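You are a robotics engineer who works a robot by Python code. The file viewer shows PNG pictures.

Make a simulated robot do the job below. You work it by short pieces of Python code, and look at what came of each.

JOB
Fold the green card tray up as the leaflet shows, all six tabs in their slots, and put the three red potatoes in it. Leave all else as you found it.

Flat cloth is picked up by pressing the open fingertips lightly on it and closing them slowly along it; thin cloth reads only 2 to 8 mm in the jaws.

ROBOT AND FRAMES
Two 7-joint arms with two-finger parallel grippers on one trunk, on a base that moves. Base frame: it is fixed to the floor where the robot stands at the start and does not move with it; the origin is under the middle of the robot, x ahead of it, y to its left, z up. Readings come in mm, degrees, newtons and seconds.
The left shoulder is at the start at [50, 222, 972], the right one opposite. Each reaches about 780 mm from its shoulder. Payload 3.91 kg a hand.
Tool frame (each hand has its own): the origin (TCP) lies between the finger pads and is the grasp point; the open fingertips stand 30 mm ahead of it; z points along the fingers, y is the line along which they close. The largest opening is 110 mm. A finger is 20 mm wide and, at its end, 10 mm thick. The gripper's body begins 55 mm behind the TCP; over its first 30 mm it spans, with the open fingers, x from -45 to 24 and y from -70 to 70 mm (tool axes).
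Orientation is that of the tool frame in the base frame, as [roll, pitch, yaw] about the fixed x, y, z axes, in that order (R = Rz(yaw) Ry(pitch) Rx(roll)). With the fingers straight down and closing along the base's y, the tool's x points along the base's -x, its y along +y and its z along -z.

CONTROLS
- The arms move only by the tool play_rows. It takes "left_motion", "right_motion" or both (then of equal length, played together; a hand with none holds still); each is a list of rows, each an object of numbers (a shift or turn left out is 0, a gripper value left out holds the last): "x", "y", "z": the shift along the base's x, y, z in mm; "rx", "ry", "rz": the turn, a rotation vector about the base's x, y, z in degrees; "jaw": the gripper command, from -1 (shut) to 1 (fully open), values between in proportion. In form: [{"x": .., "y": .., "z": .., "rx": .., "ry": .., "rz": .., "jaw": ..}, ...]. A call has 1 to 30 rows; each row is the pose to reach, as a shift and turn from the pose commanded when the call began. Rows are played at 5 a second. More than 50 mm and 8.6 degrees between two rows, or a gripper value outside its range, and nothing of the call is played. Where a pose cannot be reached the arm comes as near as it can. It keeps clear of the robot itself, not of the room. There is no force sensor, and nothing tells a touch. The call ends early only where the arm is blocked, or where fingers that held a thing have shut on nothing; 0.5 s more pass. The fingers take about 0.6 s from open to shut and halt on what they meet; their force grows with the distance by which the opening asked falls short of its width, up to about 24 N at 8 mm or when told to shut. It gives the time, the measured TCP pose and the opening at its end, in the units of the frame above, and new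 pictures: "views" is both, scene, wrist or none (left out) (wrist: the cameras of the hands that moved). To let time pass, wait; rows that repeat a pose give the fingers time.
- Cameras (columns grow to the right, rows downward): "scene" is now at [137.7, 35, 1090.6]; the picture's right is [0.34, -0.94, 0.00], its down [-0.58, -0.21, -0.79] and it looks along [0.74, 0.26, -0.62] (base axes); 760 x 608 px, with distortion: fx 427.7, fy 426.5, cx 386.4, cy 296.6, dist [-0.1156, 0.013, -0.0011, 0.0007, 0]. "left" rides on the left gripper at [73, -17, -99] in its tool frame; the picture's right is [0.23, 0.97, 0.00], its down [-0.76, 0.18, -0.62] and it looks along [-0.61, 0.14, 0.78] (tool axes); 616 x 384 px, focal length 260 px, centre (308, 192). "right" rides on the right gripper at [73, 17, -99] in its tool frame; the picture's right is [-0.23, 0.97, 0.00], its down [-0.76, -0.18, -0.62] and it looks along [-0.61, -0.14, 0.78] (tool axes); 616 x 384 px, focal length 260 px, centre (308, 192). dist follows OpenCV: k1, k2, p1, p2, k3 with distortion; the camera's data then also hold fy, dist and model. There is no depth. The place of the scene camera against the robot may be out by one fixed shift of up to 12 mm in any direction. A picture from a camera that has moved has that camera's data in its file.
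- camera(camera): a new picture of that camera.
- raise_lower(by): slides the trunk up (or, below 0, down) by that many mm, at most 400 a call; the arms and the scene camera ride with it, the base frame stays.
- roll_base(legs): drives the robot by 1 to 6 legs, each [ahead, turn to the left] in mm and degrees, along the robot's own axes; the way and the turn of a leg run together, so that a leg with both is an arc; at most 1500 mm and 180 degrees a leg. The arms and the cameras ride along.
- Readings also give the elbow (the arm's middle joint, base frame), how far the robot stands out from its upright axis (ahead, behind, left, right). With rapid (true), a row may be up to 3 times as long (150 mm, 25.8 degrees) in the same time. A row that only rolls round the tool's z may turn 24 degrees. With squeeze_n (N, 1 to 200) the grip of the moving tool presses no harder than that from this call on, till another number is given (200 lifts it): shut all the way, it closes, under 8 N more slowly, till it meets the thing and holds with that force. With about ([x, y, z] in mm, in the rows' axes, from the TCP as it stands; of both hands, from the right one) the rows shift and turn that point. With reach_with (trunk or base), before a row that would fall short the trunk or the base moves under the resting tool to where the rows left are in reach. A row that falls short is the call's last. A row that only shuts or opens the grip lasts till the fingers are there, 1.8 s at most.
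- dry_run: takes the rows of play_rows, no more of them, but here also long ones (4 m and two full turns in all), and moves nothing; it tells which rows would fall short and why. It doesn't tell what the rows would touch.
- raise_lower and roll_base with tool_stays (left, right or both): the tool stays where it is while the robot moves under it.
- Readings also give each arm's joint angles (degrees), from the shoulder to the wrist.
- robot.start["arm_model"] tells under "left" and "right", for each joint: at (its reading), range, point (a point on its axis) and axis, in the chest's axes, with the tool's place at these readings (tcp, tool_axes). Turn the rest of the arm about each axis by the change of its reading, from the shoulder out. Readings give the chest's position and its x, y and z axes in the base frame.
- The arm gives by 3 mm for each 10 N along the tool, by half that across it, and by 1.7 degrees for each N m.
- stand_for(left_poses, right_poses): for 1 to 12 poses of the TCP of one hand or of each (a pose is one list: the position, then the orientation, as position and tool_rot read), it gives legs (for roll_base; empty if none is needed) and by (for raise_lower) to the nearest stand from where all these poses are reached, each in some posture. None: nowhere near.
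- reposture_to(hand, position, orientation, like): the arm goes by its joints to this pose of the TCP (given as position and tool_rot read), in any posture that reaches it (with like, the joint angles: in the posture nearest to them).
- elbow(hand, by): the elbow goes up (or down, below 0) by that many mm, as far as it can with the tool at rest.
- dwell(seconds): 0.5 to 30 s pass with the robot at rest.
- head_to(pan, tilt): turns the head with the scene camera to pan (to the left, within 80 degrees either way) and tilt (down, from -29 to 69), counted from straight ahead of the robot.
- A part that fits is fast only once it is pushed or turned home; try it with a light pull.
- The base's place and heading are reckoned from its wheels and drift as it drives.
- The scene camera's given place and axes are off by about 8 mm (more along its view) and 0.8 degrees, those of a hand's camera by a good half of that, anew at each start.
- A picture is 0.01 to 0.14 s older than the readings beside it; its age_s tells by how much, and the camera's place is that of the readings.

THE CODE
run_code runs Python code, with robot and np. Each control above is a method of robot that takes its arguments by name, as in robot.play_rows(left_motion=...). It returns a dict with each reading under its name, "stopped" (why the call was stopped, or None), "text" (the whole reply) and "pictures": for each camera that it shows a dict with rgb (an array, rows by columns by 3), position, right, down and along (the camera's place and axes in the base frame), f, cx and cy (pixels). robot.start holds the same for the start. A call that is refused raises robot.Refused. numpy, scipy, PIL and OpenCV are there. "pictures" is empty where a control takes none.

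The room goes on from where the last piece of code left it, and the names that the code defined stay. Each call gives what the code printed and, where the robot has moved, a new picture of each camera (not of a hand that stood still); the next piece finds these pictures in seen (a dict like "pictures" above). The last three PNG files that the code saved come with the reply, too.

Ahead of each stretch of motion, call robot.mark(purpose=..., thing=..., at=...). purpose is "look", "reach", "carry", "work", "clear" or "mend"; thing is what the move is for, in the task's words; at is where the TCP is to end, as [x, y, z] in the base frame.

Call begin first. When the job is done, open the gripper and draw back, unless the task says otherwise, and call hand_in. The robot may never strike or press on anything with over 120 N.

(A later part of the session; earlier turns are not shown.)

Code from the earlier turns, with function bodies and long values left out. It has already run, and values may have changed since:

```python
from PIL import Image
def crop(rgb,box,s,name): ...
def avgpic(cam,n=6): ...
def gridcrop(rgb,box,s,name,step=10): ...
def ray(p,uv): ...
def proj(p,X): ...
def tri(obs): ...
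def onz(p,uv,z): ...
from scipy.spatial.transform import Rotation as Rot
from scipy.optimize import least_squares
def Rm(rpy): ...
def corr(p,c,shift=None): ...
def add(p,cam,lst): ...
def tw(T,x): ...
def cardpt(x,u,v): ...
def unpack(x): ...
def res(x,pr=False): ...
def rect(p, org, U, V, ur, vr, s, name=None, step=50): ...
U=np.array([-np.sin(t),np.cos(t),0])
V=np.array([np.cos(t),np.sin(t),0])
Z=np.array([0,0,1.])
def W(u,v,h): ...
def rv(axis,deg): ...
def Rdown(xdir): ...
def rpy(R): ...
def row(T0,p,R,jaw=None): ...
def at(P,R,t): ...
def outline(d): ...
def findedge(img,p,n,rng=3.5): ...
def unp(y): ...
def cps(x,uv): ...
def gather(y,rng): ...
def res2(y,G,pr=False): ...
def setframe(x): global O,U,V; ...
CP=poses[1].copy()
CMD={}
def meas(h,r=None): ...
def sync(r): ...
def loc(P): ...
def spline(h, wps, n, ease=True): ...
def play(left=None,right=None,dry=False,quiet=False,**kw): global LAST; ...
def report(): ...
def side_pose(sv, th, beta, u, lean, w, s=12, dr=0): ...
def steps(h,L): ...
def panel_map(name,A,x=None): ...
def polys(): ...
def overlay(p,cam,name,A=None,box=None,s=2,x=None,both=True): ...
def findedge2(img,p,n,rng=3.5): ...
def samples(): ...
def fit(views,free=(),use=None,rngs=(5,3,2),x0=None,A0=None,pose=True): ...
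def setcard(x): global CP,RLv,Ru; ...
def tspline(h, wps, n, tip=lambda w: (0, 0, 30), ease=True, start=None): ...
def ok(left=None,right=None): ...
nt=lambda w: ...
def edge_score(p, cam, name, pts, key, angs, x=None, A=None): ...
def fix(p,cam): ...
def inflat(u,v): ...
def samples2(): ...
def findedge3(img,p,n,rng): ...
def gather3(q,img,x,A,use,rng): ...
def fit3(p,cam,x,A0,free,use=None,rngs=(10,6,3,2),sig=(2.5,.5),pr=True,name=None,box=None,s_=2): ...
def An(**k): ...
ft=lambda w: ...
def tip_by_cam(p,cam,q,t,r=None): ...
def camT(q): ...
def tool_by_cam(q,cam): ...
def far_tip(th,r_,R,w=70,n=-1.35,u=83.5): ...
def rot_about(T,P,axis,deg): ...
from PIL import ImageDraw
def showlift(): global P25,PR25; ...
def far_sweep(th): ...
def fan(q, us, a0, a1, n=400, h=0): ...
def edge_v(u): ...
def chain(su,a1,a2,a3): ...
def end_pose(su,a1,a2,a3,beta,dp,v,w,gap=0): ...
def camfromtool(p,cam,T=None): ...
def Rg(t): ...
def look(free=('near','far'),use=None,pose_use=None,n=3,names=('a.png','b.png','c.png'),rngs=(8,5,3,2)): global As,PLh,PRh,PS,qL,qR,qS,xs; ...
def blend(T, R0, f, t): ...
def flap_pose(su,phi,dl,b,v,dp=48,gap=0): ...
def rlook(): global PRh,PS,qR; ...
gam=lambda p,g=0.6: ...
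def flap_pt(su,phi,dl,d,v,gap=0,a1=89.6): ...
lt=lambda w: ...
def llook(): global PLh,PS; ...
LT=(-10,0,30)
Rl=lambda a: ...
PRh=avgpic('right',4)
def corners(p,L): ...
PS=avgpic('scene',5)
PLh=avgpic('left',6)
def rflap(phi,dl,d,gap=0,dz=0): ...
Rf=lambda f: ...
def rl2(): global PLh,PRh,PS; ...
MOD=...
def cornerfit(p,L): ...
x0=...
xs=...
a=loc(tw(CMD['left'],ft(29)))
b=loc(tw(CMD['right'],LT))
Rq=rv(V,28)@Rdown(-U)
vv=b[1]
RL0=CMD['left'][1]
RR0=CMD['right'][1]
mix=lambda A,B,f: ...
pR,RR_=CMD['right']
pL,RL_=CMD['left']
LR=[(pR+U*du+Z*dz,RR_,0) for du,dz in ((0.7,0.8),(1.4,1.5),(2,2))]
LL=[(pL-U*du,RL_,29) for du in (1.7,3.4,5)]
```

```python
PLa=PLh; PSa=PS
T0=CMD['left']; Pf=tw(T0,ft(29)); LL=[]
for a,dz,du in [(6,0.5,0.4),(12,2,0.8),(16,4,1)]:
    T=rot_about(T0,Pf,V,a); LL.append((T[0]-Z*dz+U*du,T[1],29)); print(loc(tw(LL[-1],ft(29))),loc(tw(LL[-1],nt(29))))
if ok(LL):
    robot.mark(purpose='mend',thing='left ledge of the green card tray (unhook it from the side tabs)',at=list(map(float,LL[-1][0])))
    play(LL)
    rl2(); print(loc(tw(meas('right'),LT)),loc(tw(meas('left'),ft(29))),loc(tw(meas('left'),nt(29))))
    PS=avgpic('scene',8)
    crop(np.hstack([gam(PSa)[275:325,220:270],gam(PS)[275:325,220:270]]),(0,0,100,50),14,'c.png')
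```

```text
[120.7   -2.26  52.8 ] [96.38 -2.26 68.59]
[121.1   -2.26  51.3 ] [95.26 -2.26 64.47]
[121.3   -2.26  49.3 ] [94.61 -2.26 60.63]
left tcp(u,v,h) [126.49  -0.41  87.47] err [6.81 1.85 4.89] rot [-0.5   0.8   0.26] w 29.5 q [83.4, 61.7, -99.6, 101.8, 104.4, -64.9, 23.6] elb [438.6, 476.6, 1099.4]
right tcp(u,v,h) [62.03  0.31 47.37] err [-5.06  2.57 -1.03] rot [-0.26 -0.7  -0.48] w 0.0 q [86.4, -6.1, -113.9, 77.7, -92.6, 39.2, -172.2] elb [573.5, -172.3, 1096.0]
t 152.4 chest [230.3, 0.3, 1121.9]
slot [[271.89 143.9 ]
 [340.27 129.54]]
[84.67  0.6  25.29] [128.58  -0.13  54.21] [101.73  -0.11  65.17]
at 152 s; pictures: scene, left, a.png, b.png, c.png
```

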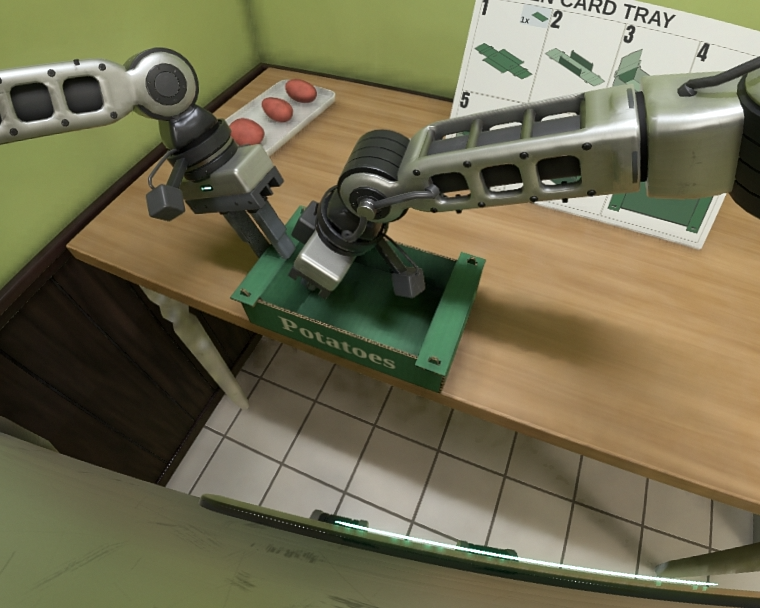

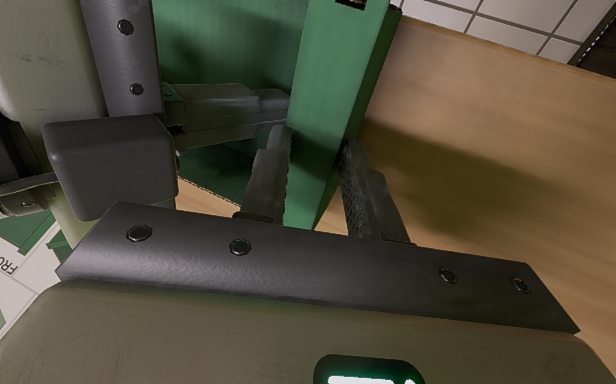

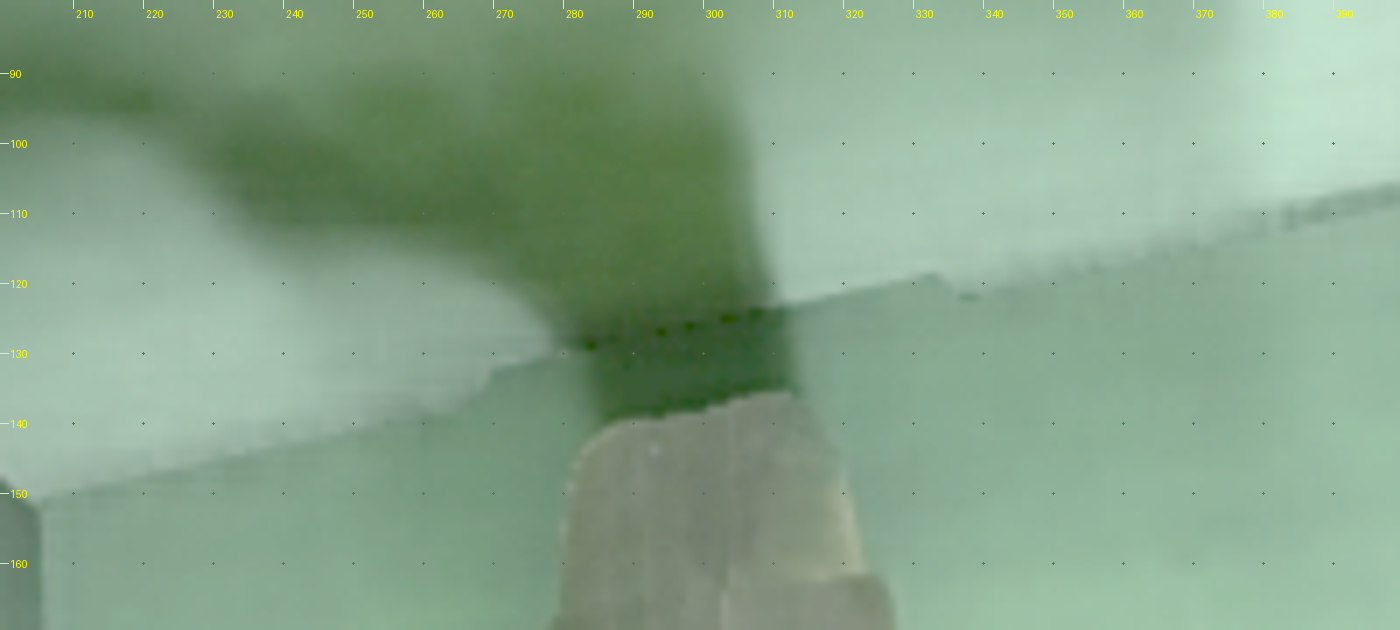

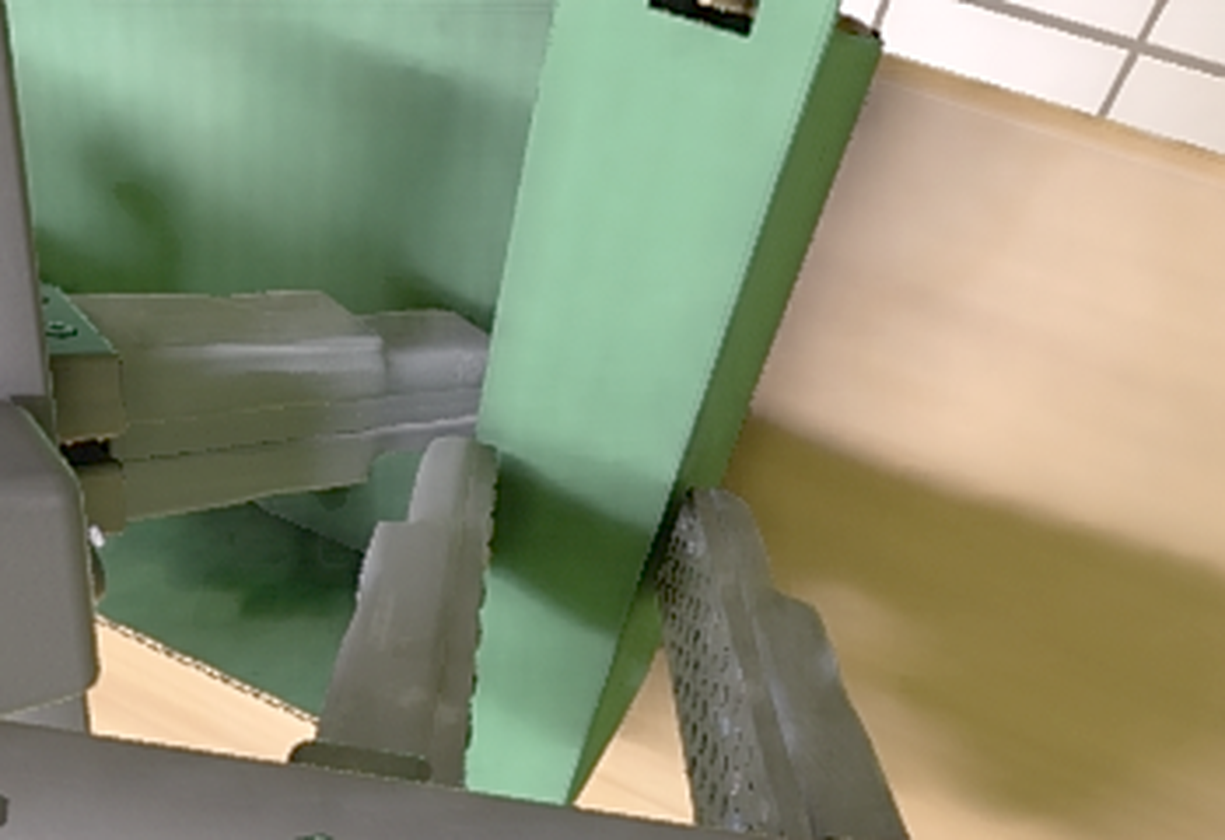

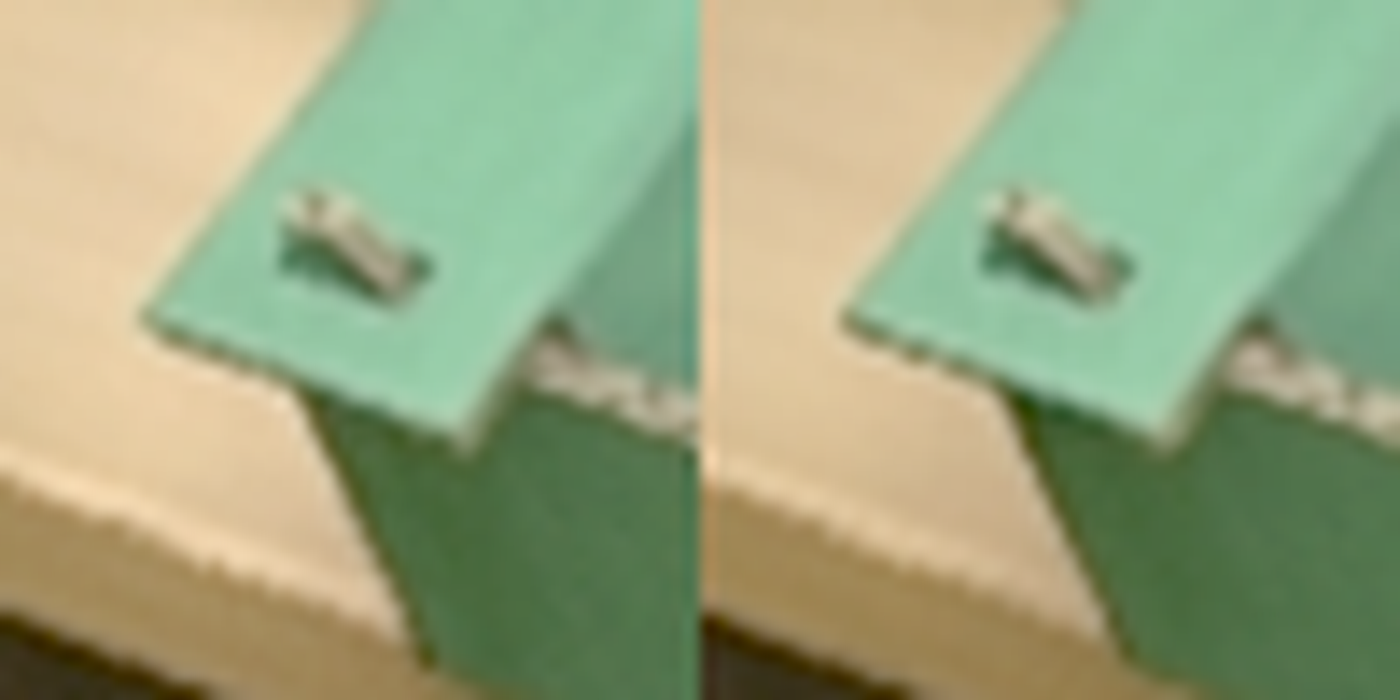

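```python
names=[k for k,v in globals().items() if isinstance(v,dict) and 'rgb' in v]
print([(k,globals()[k]['rgb'].shape[1],np.round(globals()[k]['position']).tolist()) for k in names])
hs=[k for k in names if globals()[k]['rgb'].shape[1]==616 and not k.startswith('q')]
ims=[]
for k in hs:
    im=Image.fromarray(gam(globals()[k])); ImageDraw.Draw(im).text((5,370),k,fill=(255,0,0)); ims.append(np.array(im))
while len(ims)%3: ims.append(ims[0]*0)
Image.fromarray(np.vstack([np.hstack(ims[i:i+3]) for i in range(0,len(ims),3)])).save('a.png')
```

```text
[('P1', 760, [149.0, -0.0, 1102.0]), ('PL', 616, [393.0, 289.0, 1030.0]), ('PR', 616, [303.0, -133.0, 996.0]), ('q', 760, [334.0, 26.0, 1210.0]), ('S0', 760, [138.0, 35.0, 1091.0]), ('Q1', 760, [131.0, 10.0, 1095.0]), ('P2', 760, [380.0, 1.0, 1251.0]), ('P3', 760, [354.0, 19.0, 1212.0]), ('PL3', 616, [625.0, 291.0, 1179.0]), ('PR3', 616, [533.0, -130.0, 1146.0]), ('PL4', 616, [565.0, 278.0, 863.0]), ('PR4', 616, [588.0, 65.0, 894.0]), ('P4', 760, [354.0, 18.0, 1212.0]), ('PL5', 616, [678.0, 245.0, 927.0]), ('PR5', 616, [590.0, 65.0, 892.0]), ('P5', 760, [354.0, 19.0, 1212.0]), ('P6', 760, [353.0, 18.0, 1212.0]), ('P7', 760, [354.0, 18.0, 1212.0]), ('P8', 760, [354.0, 19.0, 1212.0]), ('PL8', 616, [538.0, 285.0, 877.0]), ('P9', 760, [353.0, 19.0, 1212.0]), ('PL9', 616, [665.0, 248.0, 924.0]), ('P10', 760, [354.0, 19.0, 1212.0]), ('PL10', 616, [626.0, 262.0, 914.0]), ('P11', 760, [354.0, 19.0, 1212.0]), ('PL11', 616, [582.0, 276.0, 894.0]), ('P12', 760, [353.0, 19.0, 1212.0]), ('PL12', 616, [701.0, 239.0, 908.0]), ('PR12', 616, [588.0, 78.0, 891.0]), ('P13', 760, [353.0, 19.0, 1212.0]), ('PL13', 616, [650.0, 257.0, 924.0]), ('PR13', 616, [588.0, 78.0, 891.0]), ('P14', 760, [353.0, 19.0, 1212.0]), ('PL14', 616, [630.0, 263.0, 913.0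]), ('P15', 760, [353.0, 18.0, 1212.0]), ('PL15', 616, [714.0, 235.0, 893.0]), ('PR15', 616, [610.0, 68.0, 891.0]), ('PL16', 616, [715.0, 234.0, 884.0]), ('PR16', 616, [610.0, 68.0, 891.0]), ('PL17', 616, [716.0, 234.0, 884.0]), ('PR17', 616, [610.0, 68.0, 891.0]), ('P18', 760, [353.0, 18.0, 1212.0]), ('PL18', 616, [648.0, 256.0, 925.0]), ('P19', 760, [353.0, 18.0, 1212.0]), ('PL19', 616, [805.0, 192.0, 892.0]), ('q19', 616, [802.0, 190.0, 896.0]), ('pp', 616, [303.0, -133.0, 996.0]), ('PR19', 616, [564.0, 81.0, 891.0]), ('P20', 760, [353.0, 19.0, 1212.0]), ('PL20', 616, [793.0, 195.0, 907.0]), ('q20', 616, [789.0, 195.0, 911.0]), ('PL21', 616, [771.0, 93.0, 892.0]), ('P21', 760, [354.0, 18.0, 1212.0]), ('q21', 616, [769.0, 93.0, 895.0]), ('PL22', 616, [771.0, 95.0, 903.0]), ('P22', 760, [354.0, 18.0, 1212.0]), ('PL23', 616, [764.0, 96.0, 945.0]), ('P23', 760, [353.0, 18.0, 1212.0]), ('P24', 760, [354.0, 19.0, 1210.0]), ('PR24', 616, [650.0, -148.0, 884.0]), ('q24', 616, [651.0, -149.0, 889.0]), ('P25', 760, [354.0, 19.0, 1211.0]), ('PR25', 616, [650.0, -148.0, 884.0]), ('P26', 760, [354.0, 19.0, 1212.0]), ('P27', 760, [353.0, 19.0, 1212.0]), ('PR27', 616, [658.0, -118.0, 883.0]), ('q27', 616, [659.0, -119.0, 886.0]), ('P28', 760, [352.0, 18.0, 1212.0]), ('PL28', 616, [661.0, 154.0, 889.0]), ('P29', 760, [353.0, 19.0, 1212.0]), ('PL29', 616, [661.0, 154.0, 889.0]), ('PR29', 616, [629.0, -104.0, 920.0]), ('P30', 760, [353.0, 19.0, 1212.0]), ('PR30', 616, [391.0, -200.0, 852.0]), ('q30', 616, [394.0, -201.0, 855.0]), ('P31', 760, [354.0, 18.0, 1212.0]), ('PR31', 616, [391.0, -201.0, 852.0]), ('q31', 616, [394.0, -202.0, 855.0]), ('PL31', 616, [607.0, 273.0, 869.0]), ('P32', 760, [354.0, 19.0, 1212.0]), ('PL32', 616, [563.0, 268.0, 920.0]), ('PR32', 616, [393.0, -200.0, 852.0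]), ('q32', 616, [395.0, -201.0, 855.0]), ('PS', 760, [354.0, 19.0, 1213.0]), ('PLh', 616, [578.0, 272.0, 947.0]), ('PRh', 616, [599.0, 71.0, 866.0]), ('qS', 760, [335.0, 29.0, 1203.0]), ('qL', 616, [571.0, 277.0, 956.0]), ('qR', 616, [503.0, -57.0, 942.0]), ('PRa', 616, [510.0, 73.0, 902.0]), ('PRb', 616, [517.0, 77.0, 912.0]), ('PS_pot', 760, [354.0, 18.0, 1212.0]), ('PR_pot', 616, [504.0, -60.0, 942.0]), ('qq', 760, [353.0, 18.0, 1211.0]), ('PLa', 616, [585.0, 306.0, 938.0]), ('PSa', 760, [354.0, 19.0, 1212.0])]
at 152 s; pictures: none, as the robot has not moved
```

```python
hs=['PL4','PL8','PL11','PL15','PL19','PL21','PR24','PR27','PL28','PR29','PL31','PL32','PRa','PRb','PR4','PR12']
ims=[]
for k in hs:
    im=Image.fromarray(gam(globals()[k])).resize((462,288)); ImageDraw.Draw(im).text((5,270),k,fill=(255,0,0)); ims.append(np.array(im))
Image.fromarray(np.vstack([np.hstack(ims[i:i+4]) for i in range(0,len(ims),4)])).save('m.png')
```

```text
at 152 s; pictures: m.png
```

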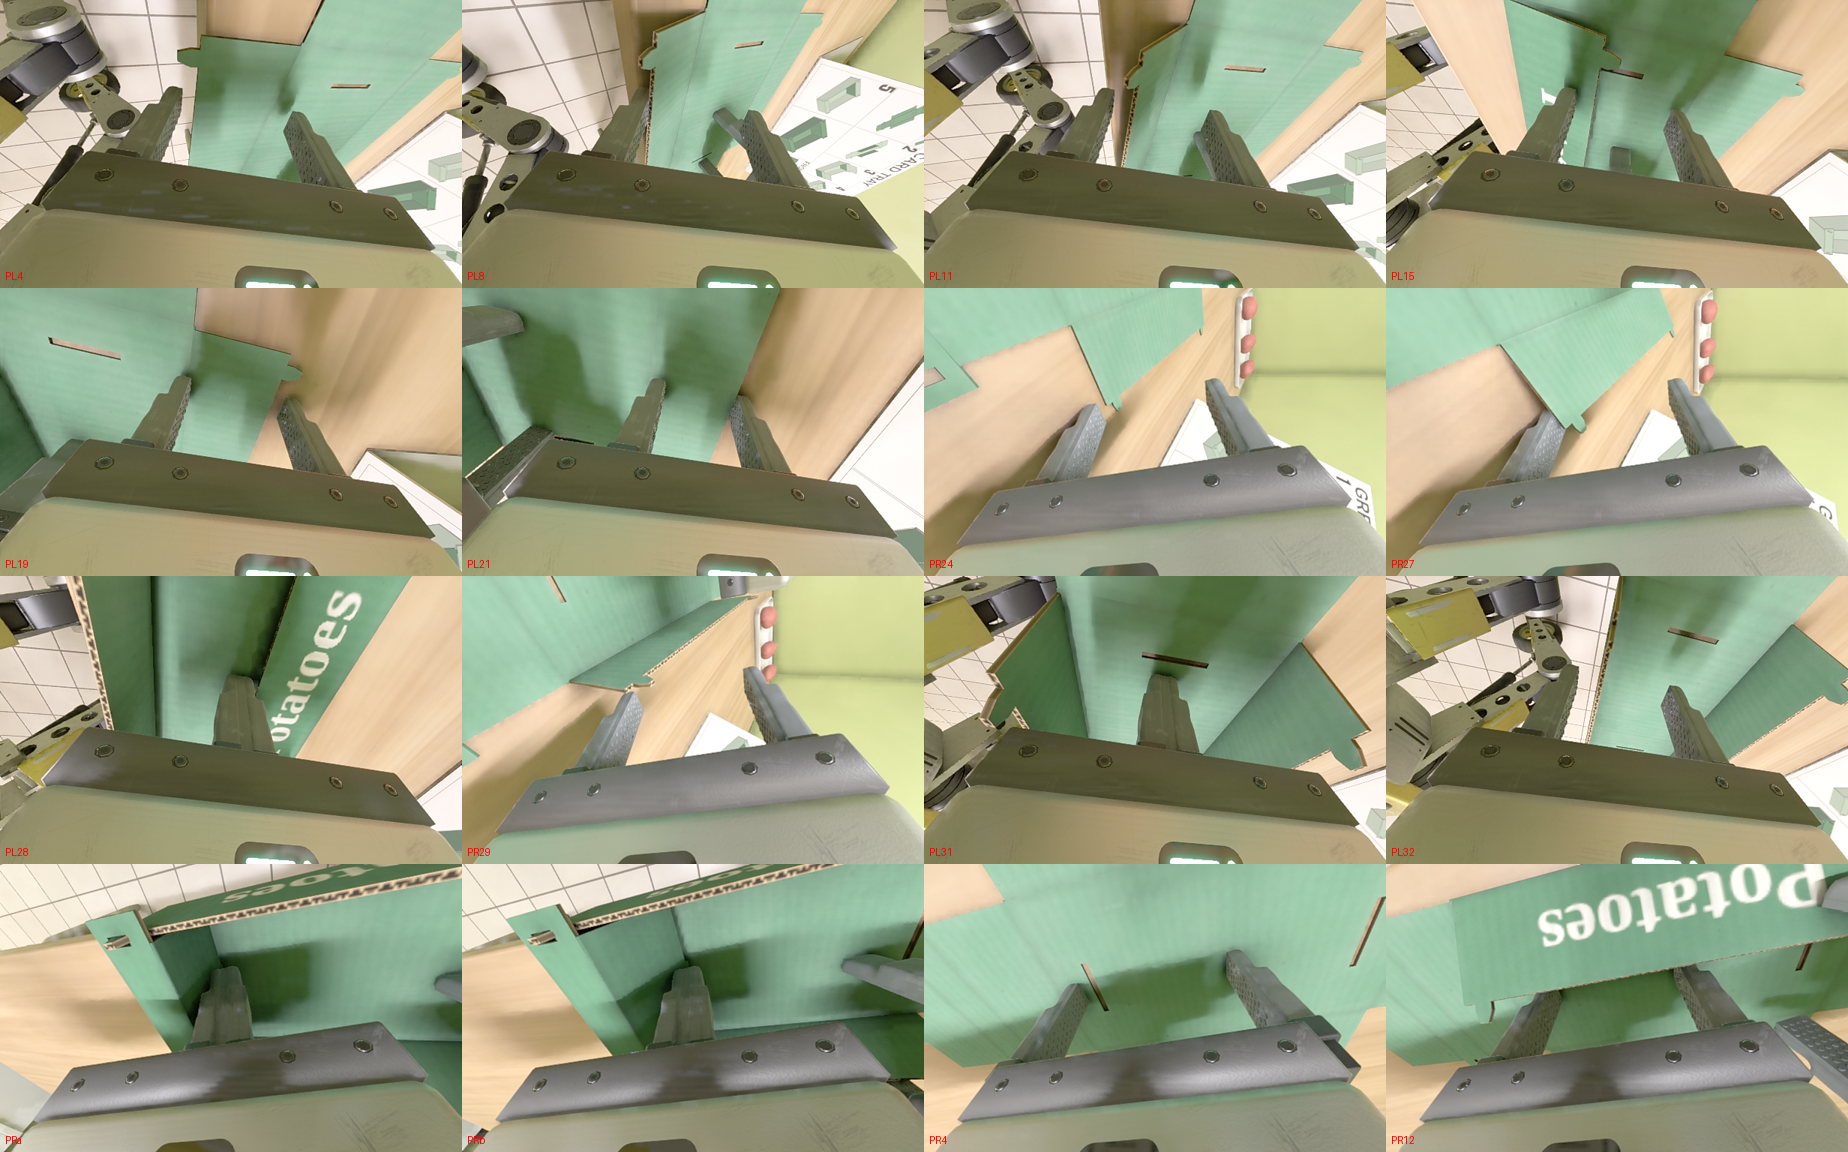

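```python
L=[('PL4',(222,40,292,110)),('PL31',(535,195,605,265)),('PR27',(215,140,285,210)),('PL31',(60,115,130,185)),('PRa',(125,65,195,135)),('PRb',(70,60,140,130))]
ims=[np.array(Image.fromarray(gam(globals()[k])).crop(b).resize((560,560),Image.BICUBIC)) for k,b in L]
Image.fromarray(np.vstack([np.hstack(ims[:3]),np.hstack(ims[3:])])).save('m.png')
```

```text
at 152 s; pictures: m.png
```

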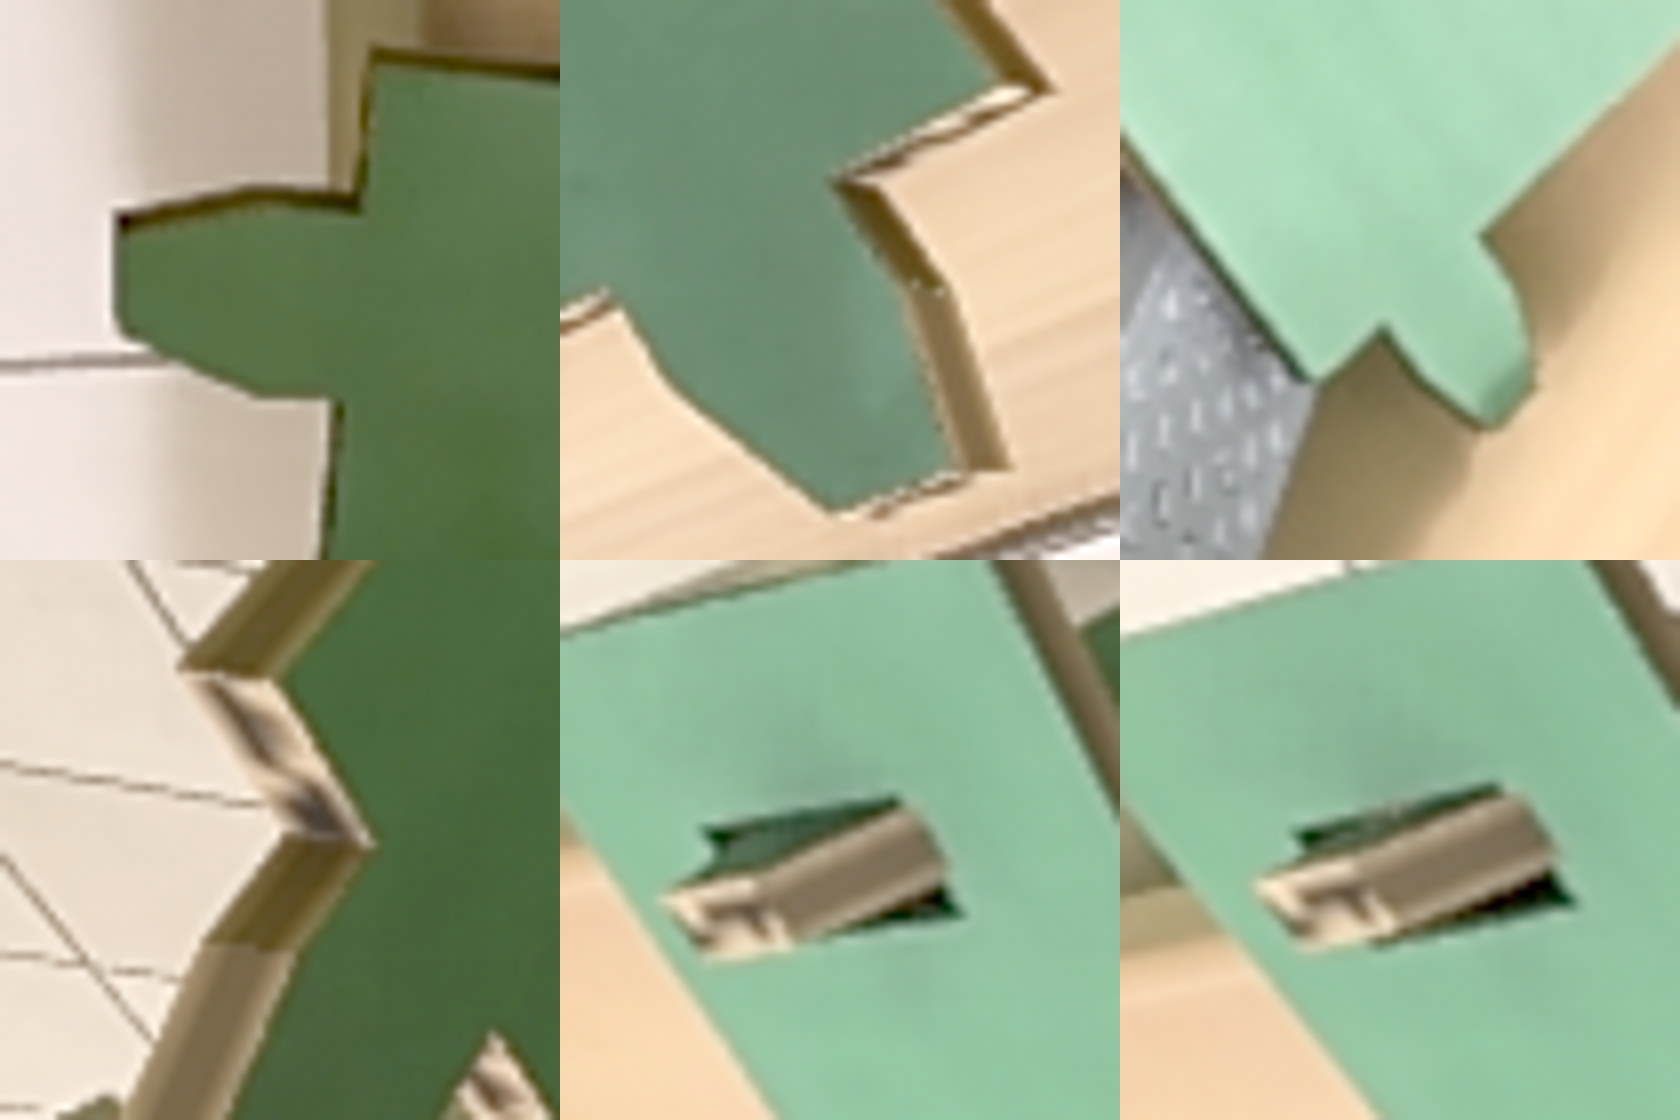

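```python
LL=[]
for a,dz,du in [(9,1.5,1),(1,0,1)]:
    T=rot_about(T0,Pf,V,a); LL.append((T[0]-Z*dz+U*du,T[1],29))
if ok(LL):
    robot.mark(purpose='mend',thing='left ledge of the green card tray (leave it free to rise)',at=list(map(float,LL[-1][0])))
    play(LL)
    rl2(); print(loc(tw(meas('right'),LT)),loc(tw(meas('left'),ft(29))),loc(tw(meas('left'),nt(29))))
```

```text
left tcp(u,v,h) [134.47  -0.68  87.07] err [6.13 1.58 1.2 ] rot [-0.3   0.9   0.46] w 29.6 q [76.3, 64.4, -94.6, 94.1, 121.3, -64.2, 6.3] elb [423.8, 484.1, 1085.0]
right tcp(u,v,h) [62.06  0.51 47.17] err [-5.02  2.77 -1.23] rot [-0.18 -0.7  -0.43] w 0.0 q [86.5, -6.1, -113.9, 77.7, -92.5, 39.2, -172.2] elb [573.5, -172.3, 1096.0]
t 153.2 chest [231.5, 0.1, 1121.4]
slot [[272.07 144.12]
 [340.52 129.7 ]]
[84.71  0.75 25.09] [127.94  -0.46  54.39] [104.81  -0.37  71.89]
at 153 s; pictures: scene, left, a.png, b.png
```

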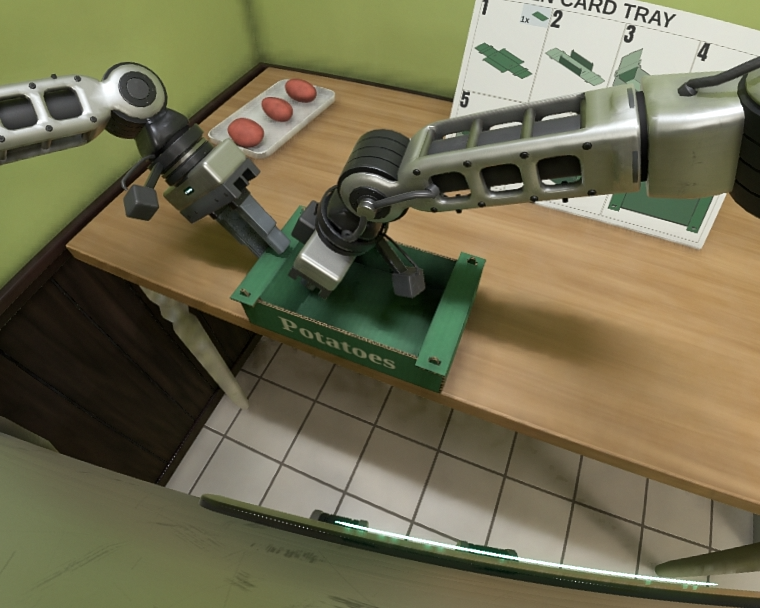

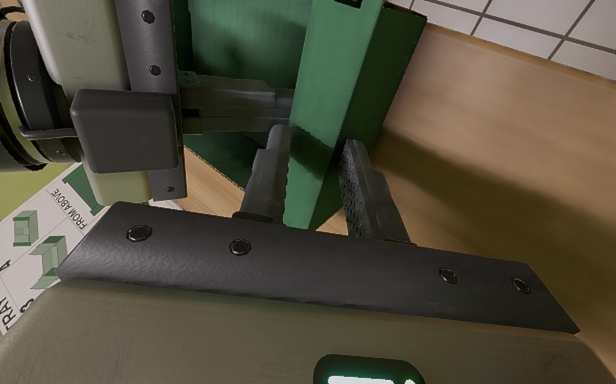

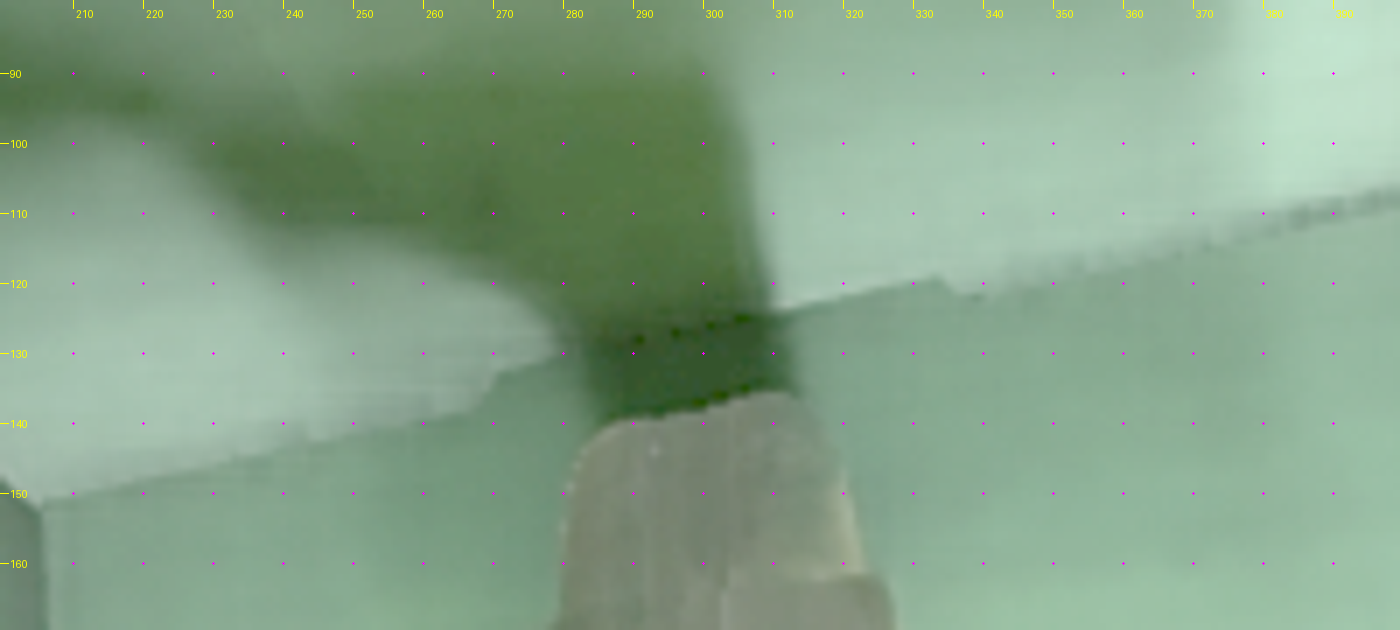

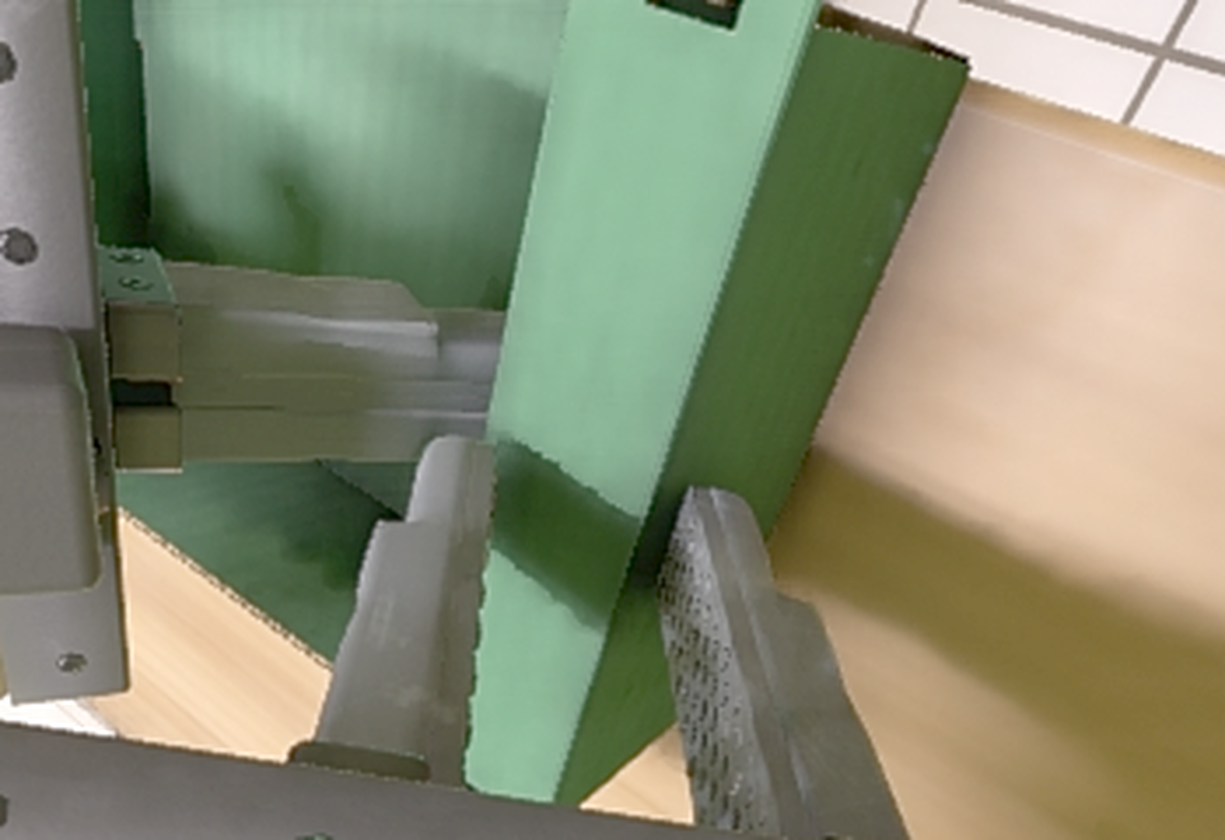

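```python
PRa2=PRh
pR,RR_=CMD['right']
LR=[(pR+Z*4.5,RR_,0)]
if ok(None,LR):
    robot.mark(purpose='mend',thing='left inner flap of the green card tray (unload its tab)',at=list(map(float,LR[-1][0])))
    play(None,LR)
    rl2(); print(loc(tw(meas('right'),LT)),loc(tw(meas('left'),ft(29))),loc(tw(meas('left'),nt(29))))
```

```text
left tcp(u,v,h) [134.26  -0.74  87.07] err [5.91 1.52 1.2 ] rot [-0.3   0.9   0.46] w 29.8 q [76.4, 64.4, -94.6, 94.2, 121.2, -64.2, 6.4] elb [423.8, 484.1, 1085.0]
right tcp(u,v,h) [63.9  -1.67 51.67] err [-3.19  0.6  -1.23] rot [-0.26 -0.6  -0.38] w 0.0 q [86.9, -6.0, -113.6, 78.1, -92.4, 39.5, -172.0] elb [572.9, -172.2, 1096.5]
t 153.8 chest [231.4, 0.3, 1121.5]
slot [[272.3  137.1 ]
 [340.56 122.7 ]]
[86.58 -1.41 29.63] [127.73  -0.52  54.39] [104.6   -0.43  71.89]
at 154 s; pictures: scene, right, a.png, b.png
```

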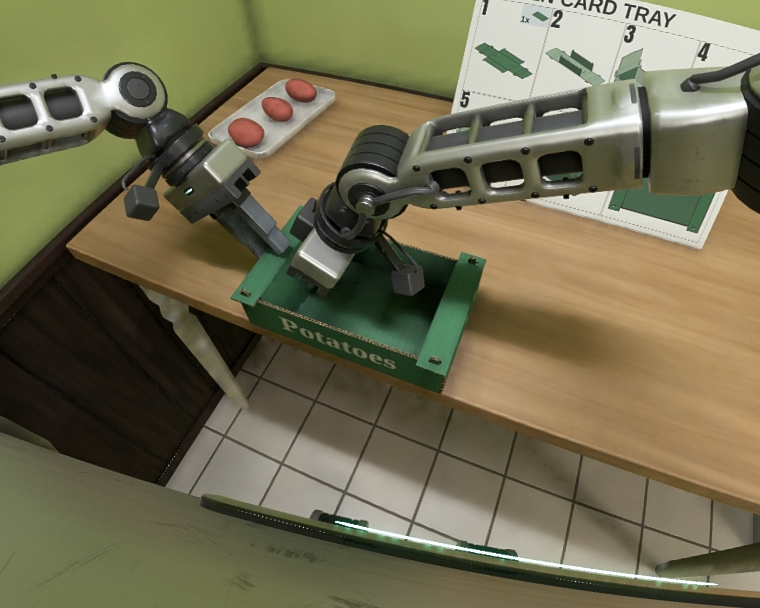

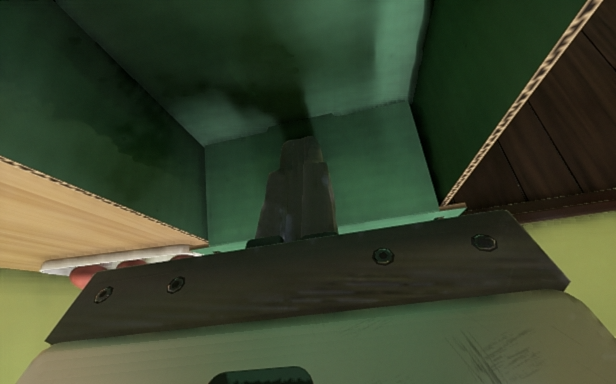

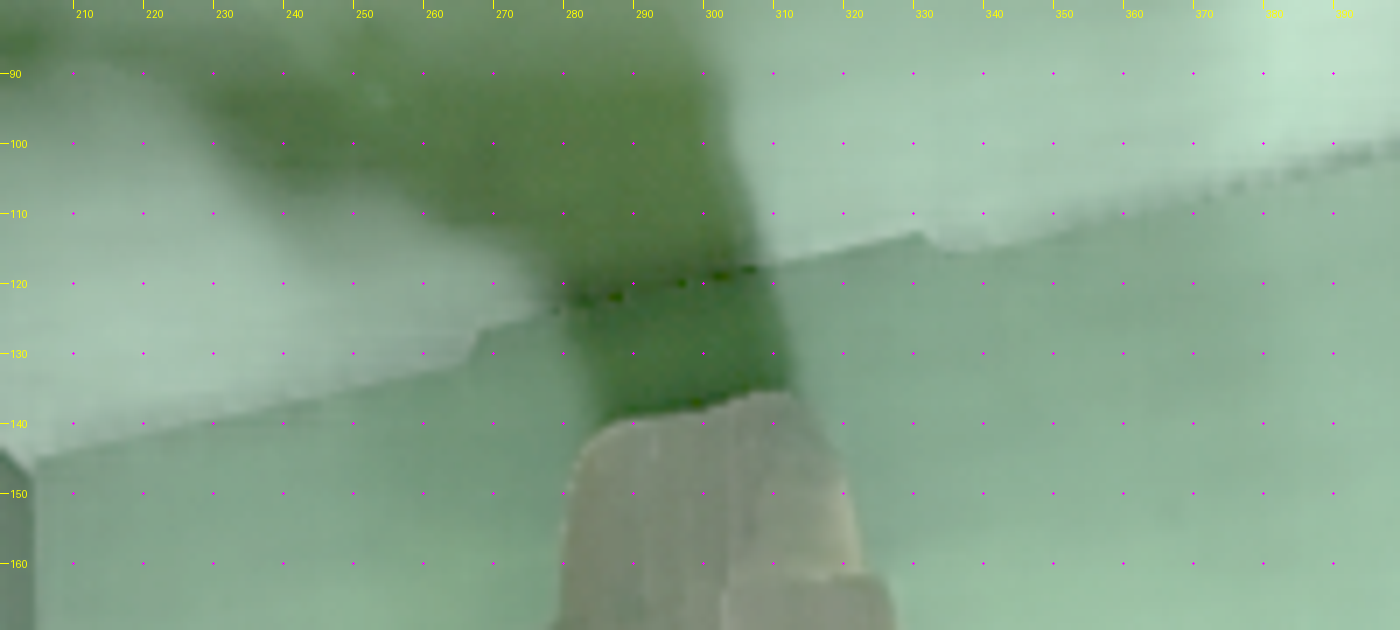

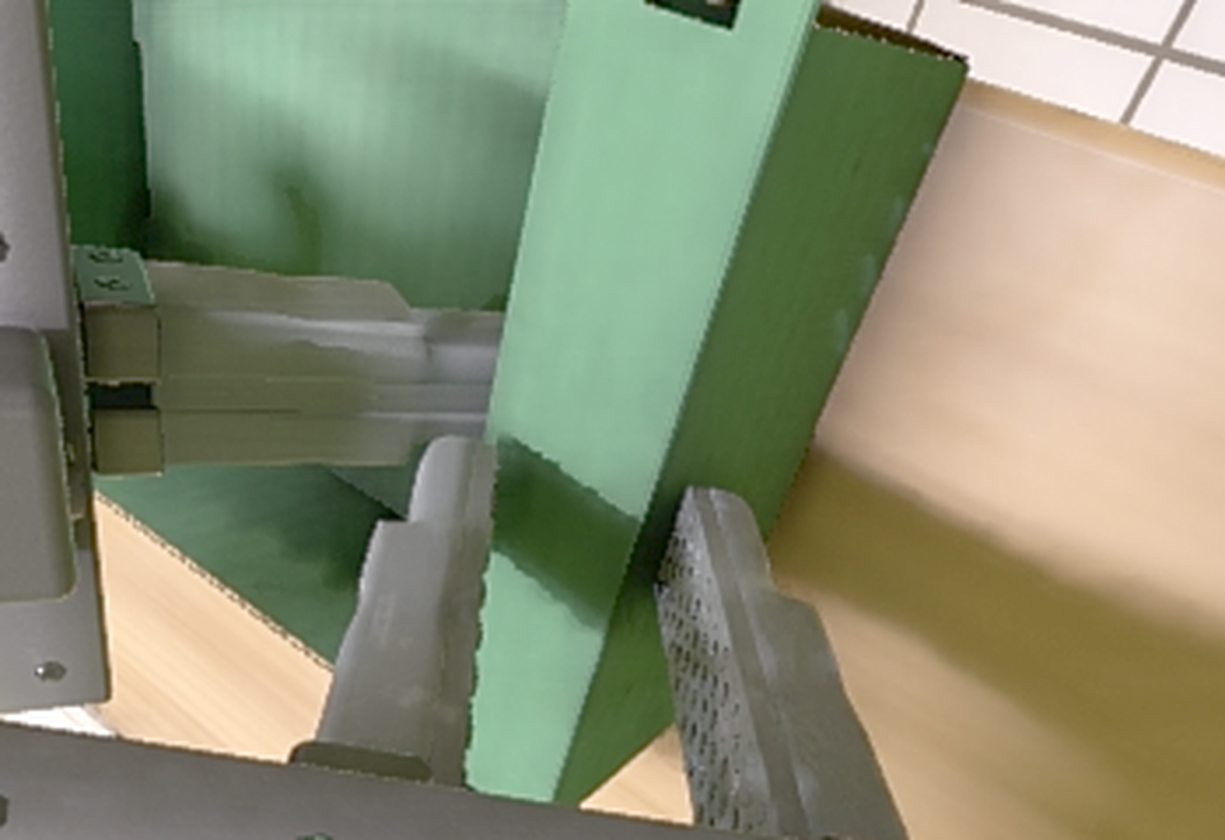

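```python
pL,RL_=CMD['left']; print(loc(tw(CMD['left'],ft(47))),loc(tw(CMD['left'],nt(47))))
lp=lambda u,h,a:(*at(W(u,vv,h),Rl(a),ft(47)),47); rp=lambda u,h:(*at(W(u,vv,h),Rq,LT),0)
LL=[(pL,RL_,47),lp(128.5,44,44),lp(128,37,52.5),lp(127.5,30,61)]
LR=[rp(85.5,30),rp(83,24),rp(81.5,17.5),rp(80.5,13)]
for ul,ur,hr in [(126,82.5,13.2),(124,84.5,13.9),(122.5,86,14.5)]: LL.append(lp(ul,30,61)); LR.append(rp(ur,hr))
for T in LL: print(loc(tw(T,nt(47))))
print(steps('left',LL))
if ok(LL,LR):
    robot.mark(purpose='mend',thing='left inner flap of the green card tray (push it lower down)',at=list(map(float,LR[-1][0])))
    play(LL,LR)
    rl2(); print(loc(tw(meas('right'),LT)),loc(tw(meas('left'),ft(47))),loc(tw(meas('left'),nt(47))))
    gridcrop(gam(PS),(220,195,500,415),5,'c.png')
```

```text
[128.39  -2.26  47.76] [91.36 -2.26 76.7 ]
[91.36 -2.26 76.7 ]
[94.69 -2.26 76.65]
[99.39 -2.26 74.29]
[104.71  -2.26  71.11]
[103.21  -2.26  71.11]
[101.21  -2.26  71.11]
[99.71 -2.26 71.11]
(np.float64(10.056127054741651), np.float64(8.500000000000016))
left tcp(u,v,h) [140.01   0.12  65.47] err [2.67 2.38 0.37] rot [-0.3   0.3   0.16] w 47.2 q [63.5, 60.4, -90.2, 76.1, 147.9, -72.0, -20.0] elb [427.1, 471.8, 1048.4]
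right tcp(u,v,h) [60.76 -0.47 35.47] err [-2.32  1.79 -0.83] rot [-0.09 -0.4  -0.49] w 0.0 q [85.6, -6.4, -115.6, 77.2, -92.9, 37.1, -172.1] elb [573.2, -170.0, 1091.2]
t 155.6 chest [231.7, 0.3, 1121.7]
slot [[273.03 161.6 ]
 [343.69 147.37]]
[83.52 -0.24 13.51] [125.35   0.34  30.29] [102.35   0.19  71.28]
at 156 s; pictures: scene, right, left, a.png, b.png, c.png
```

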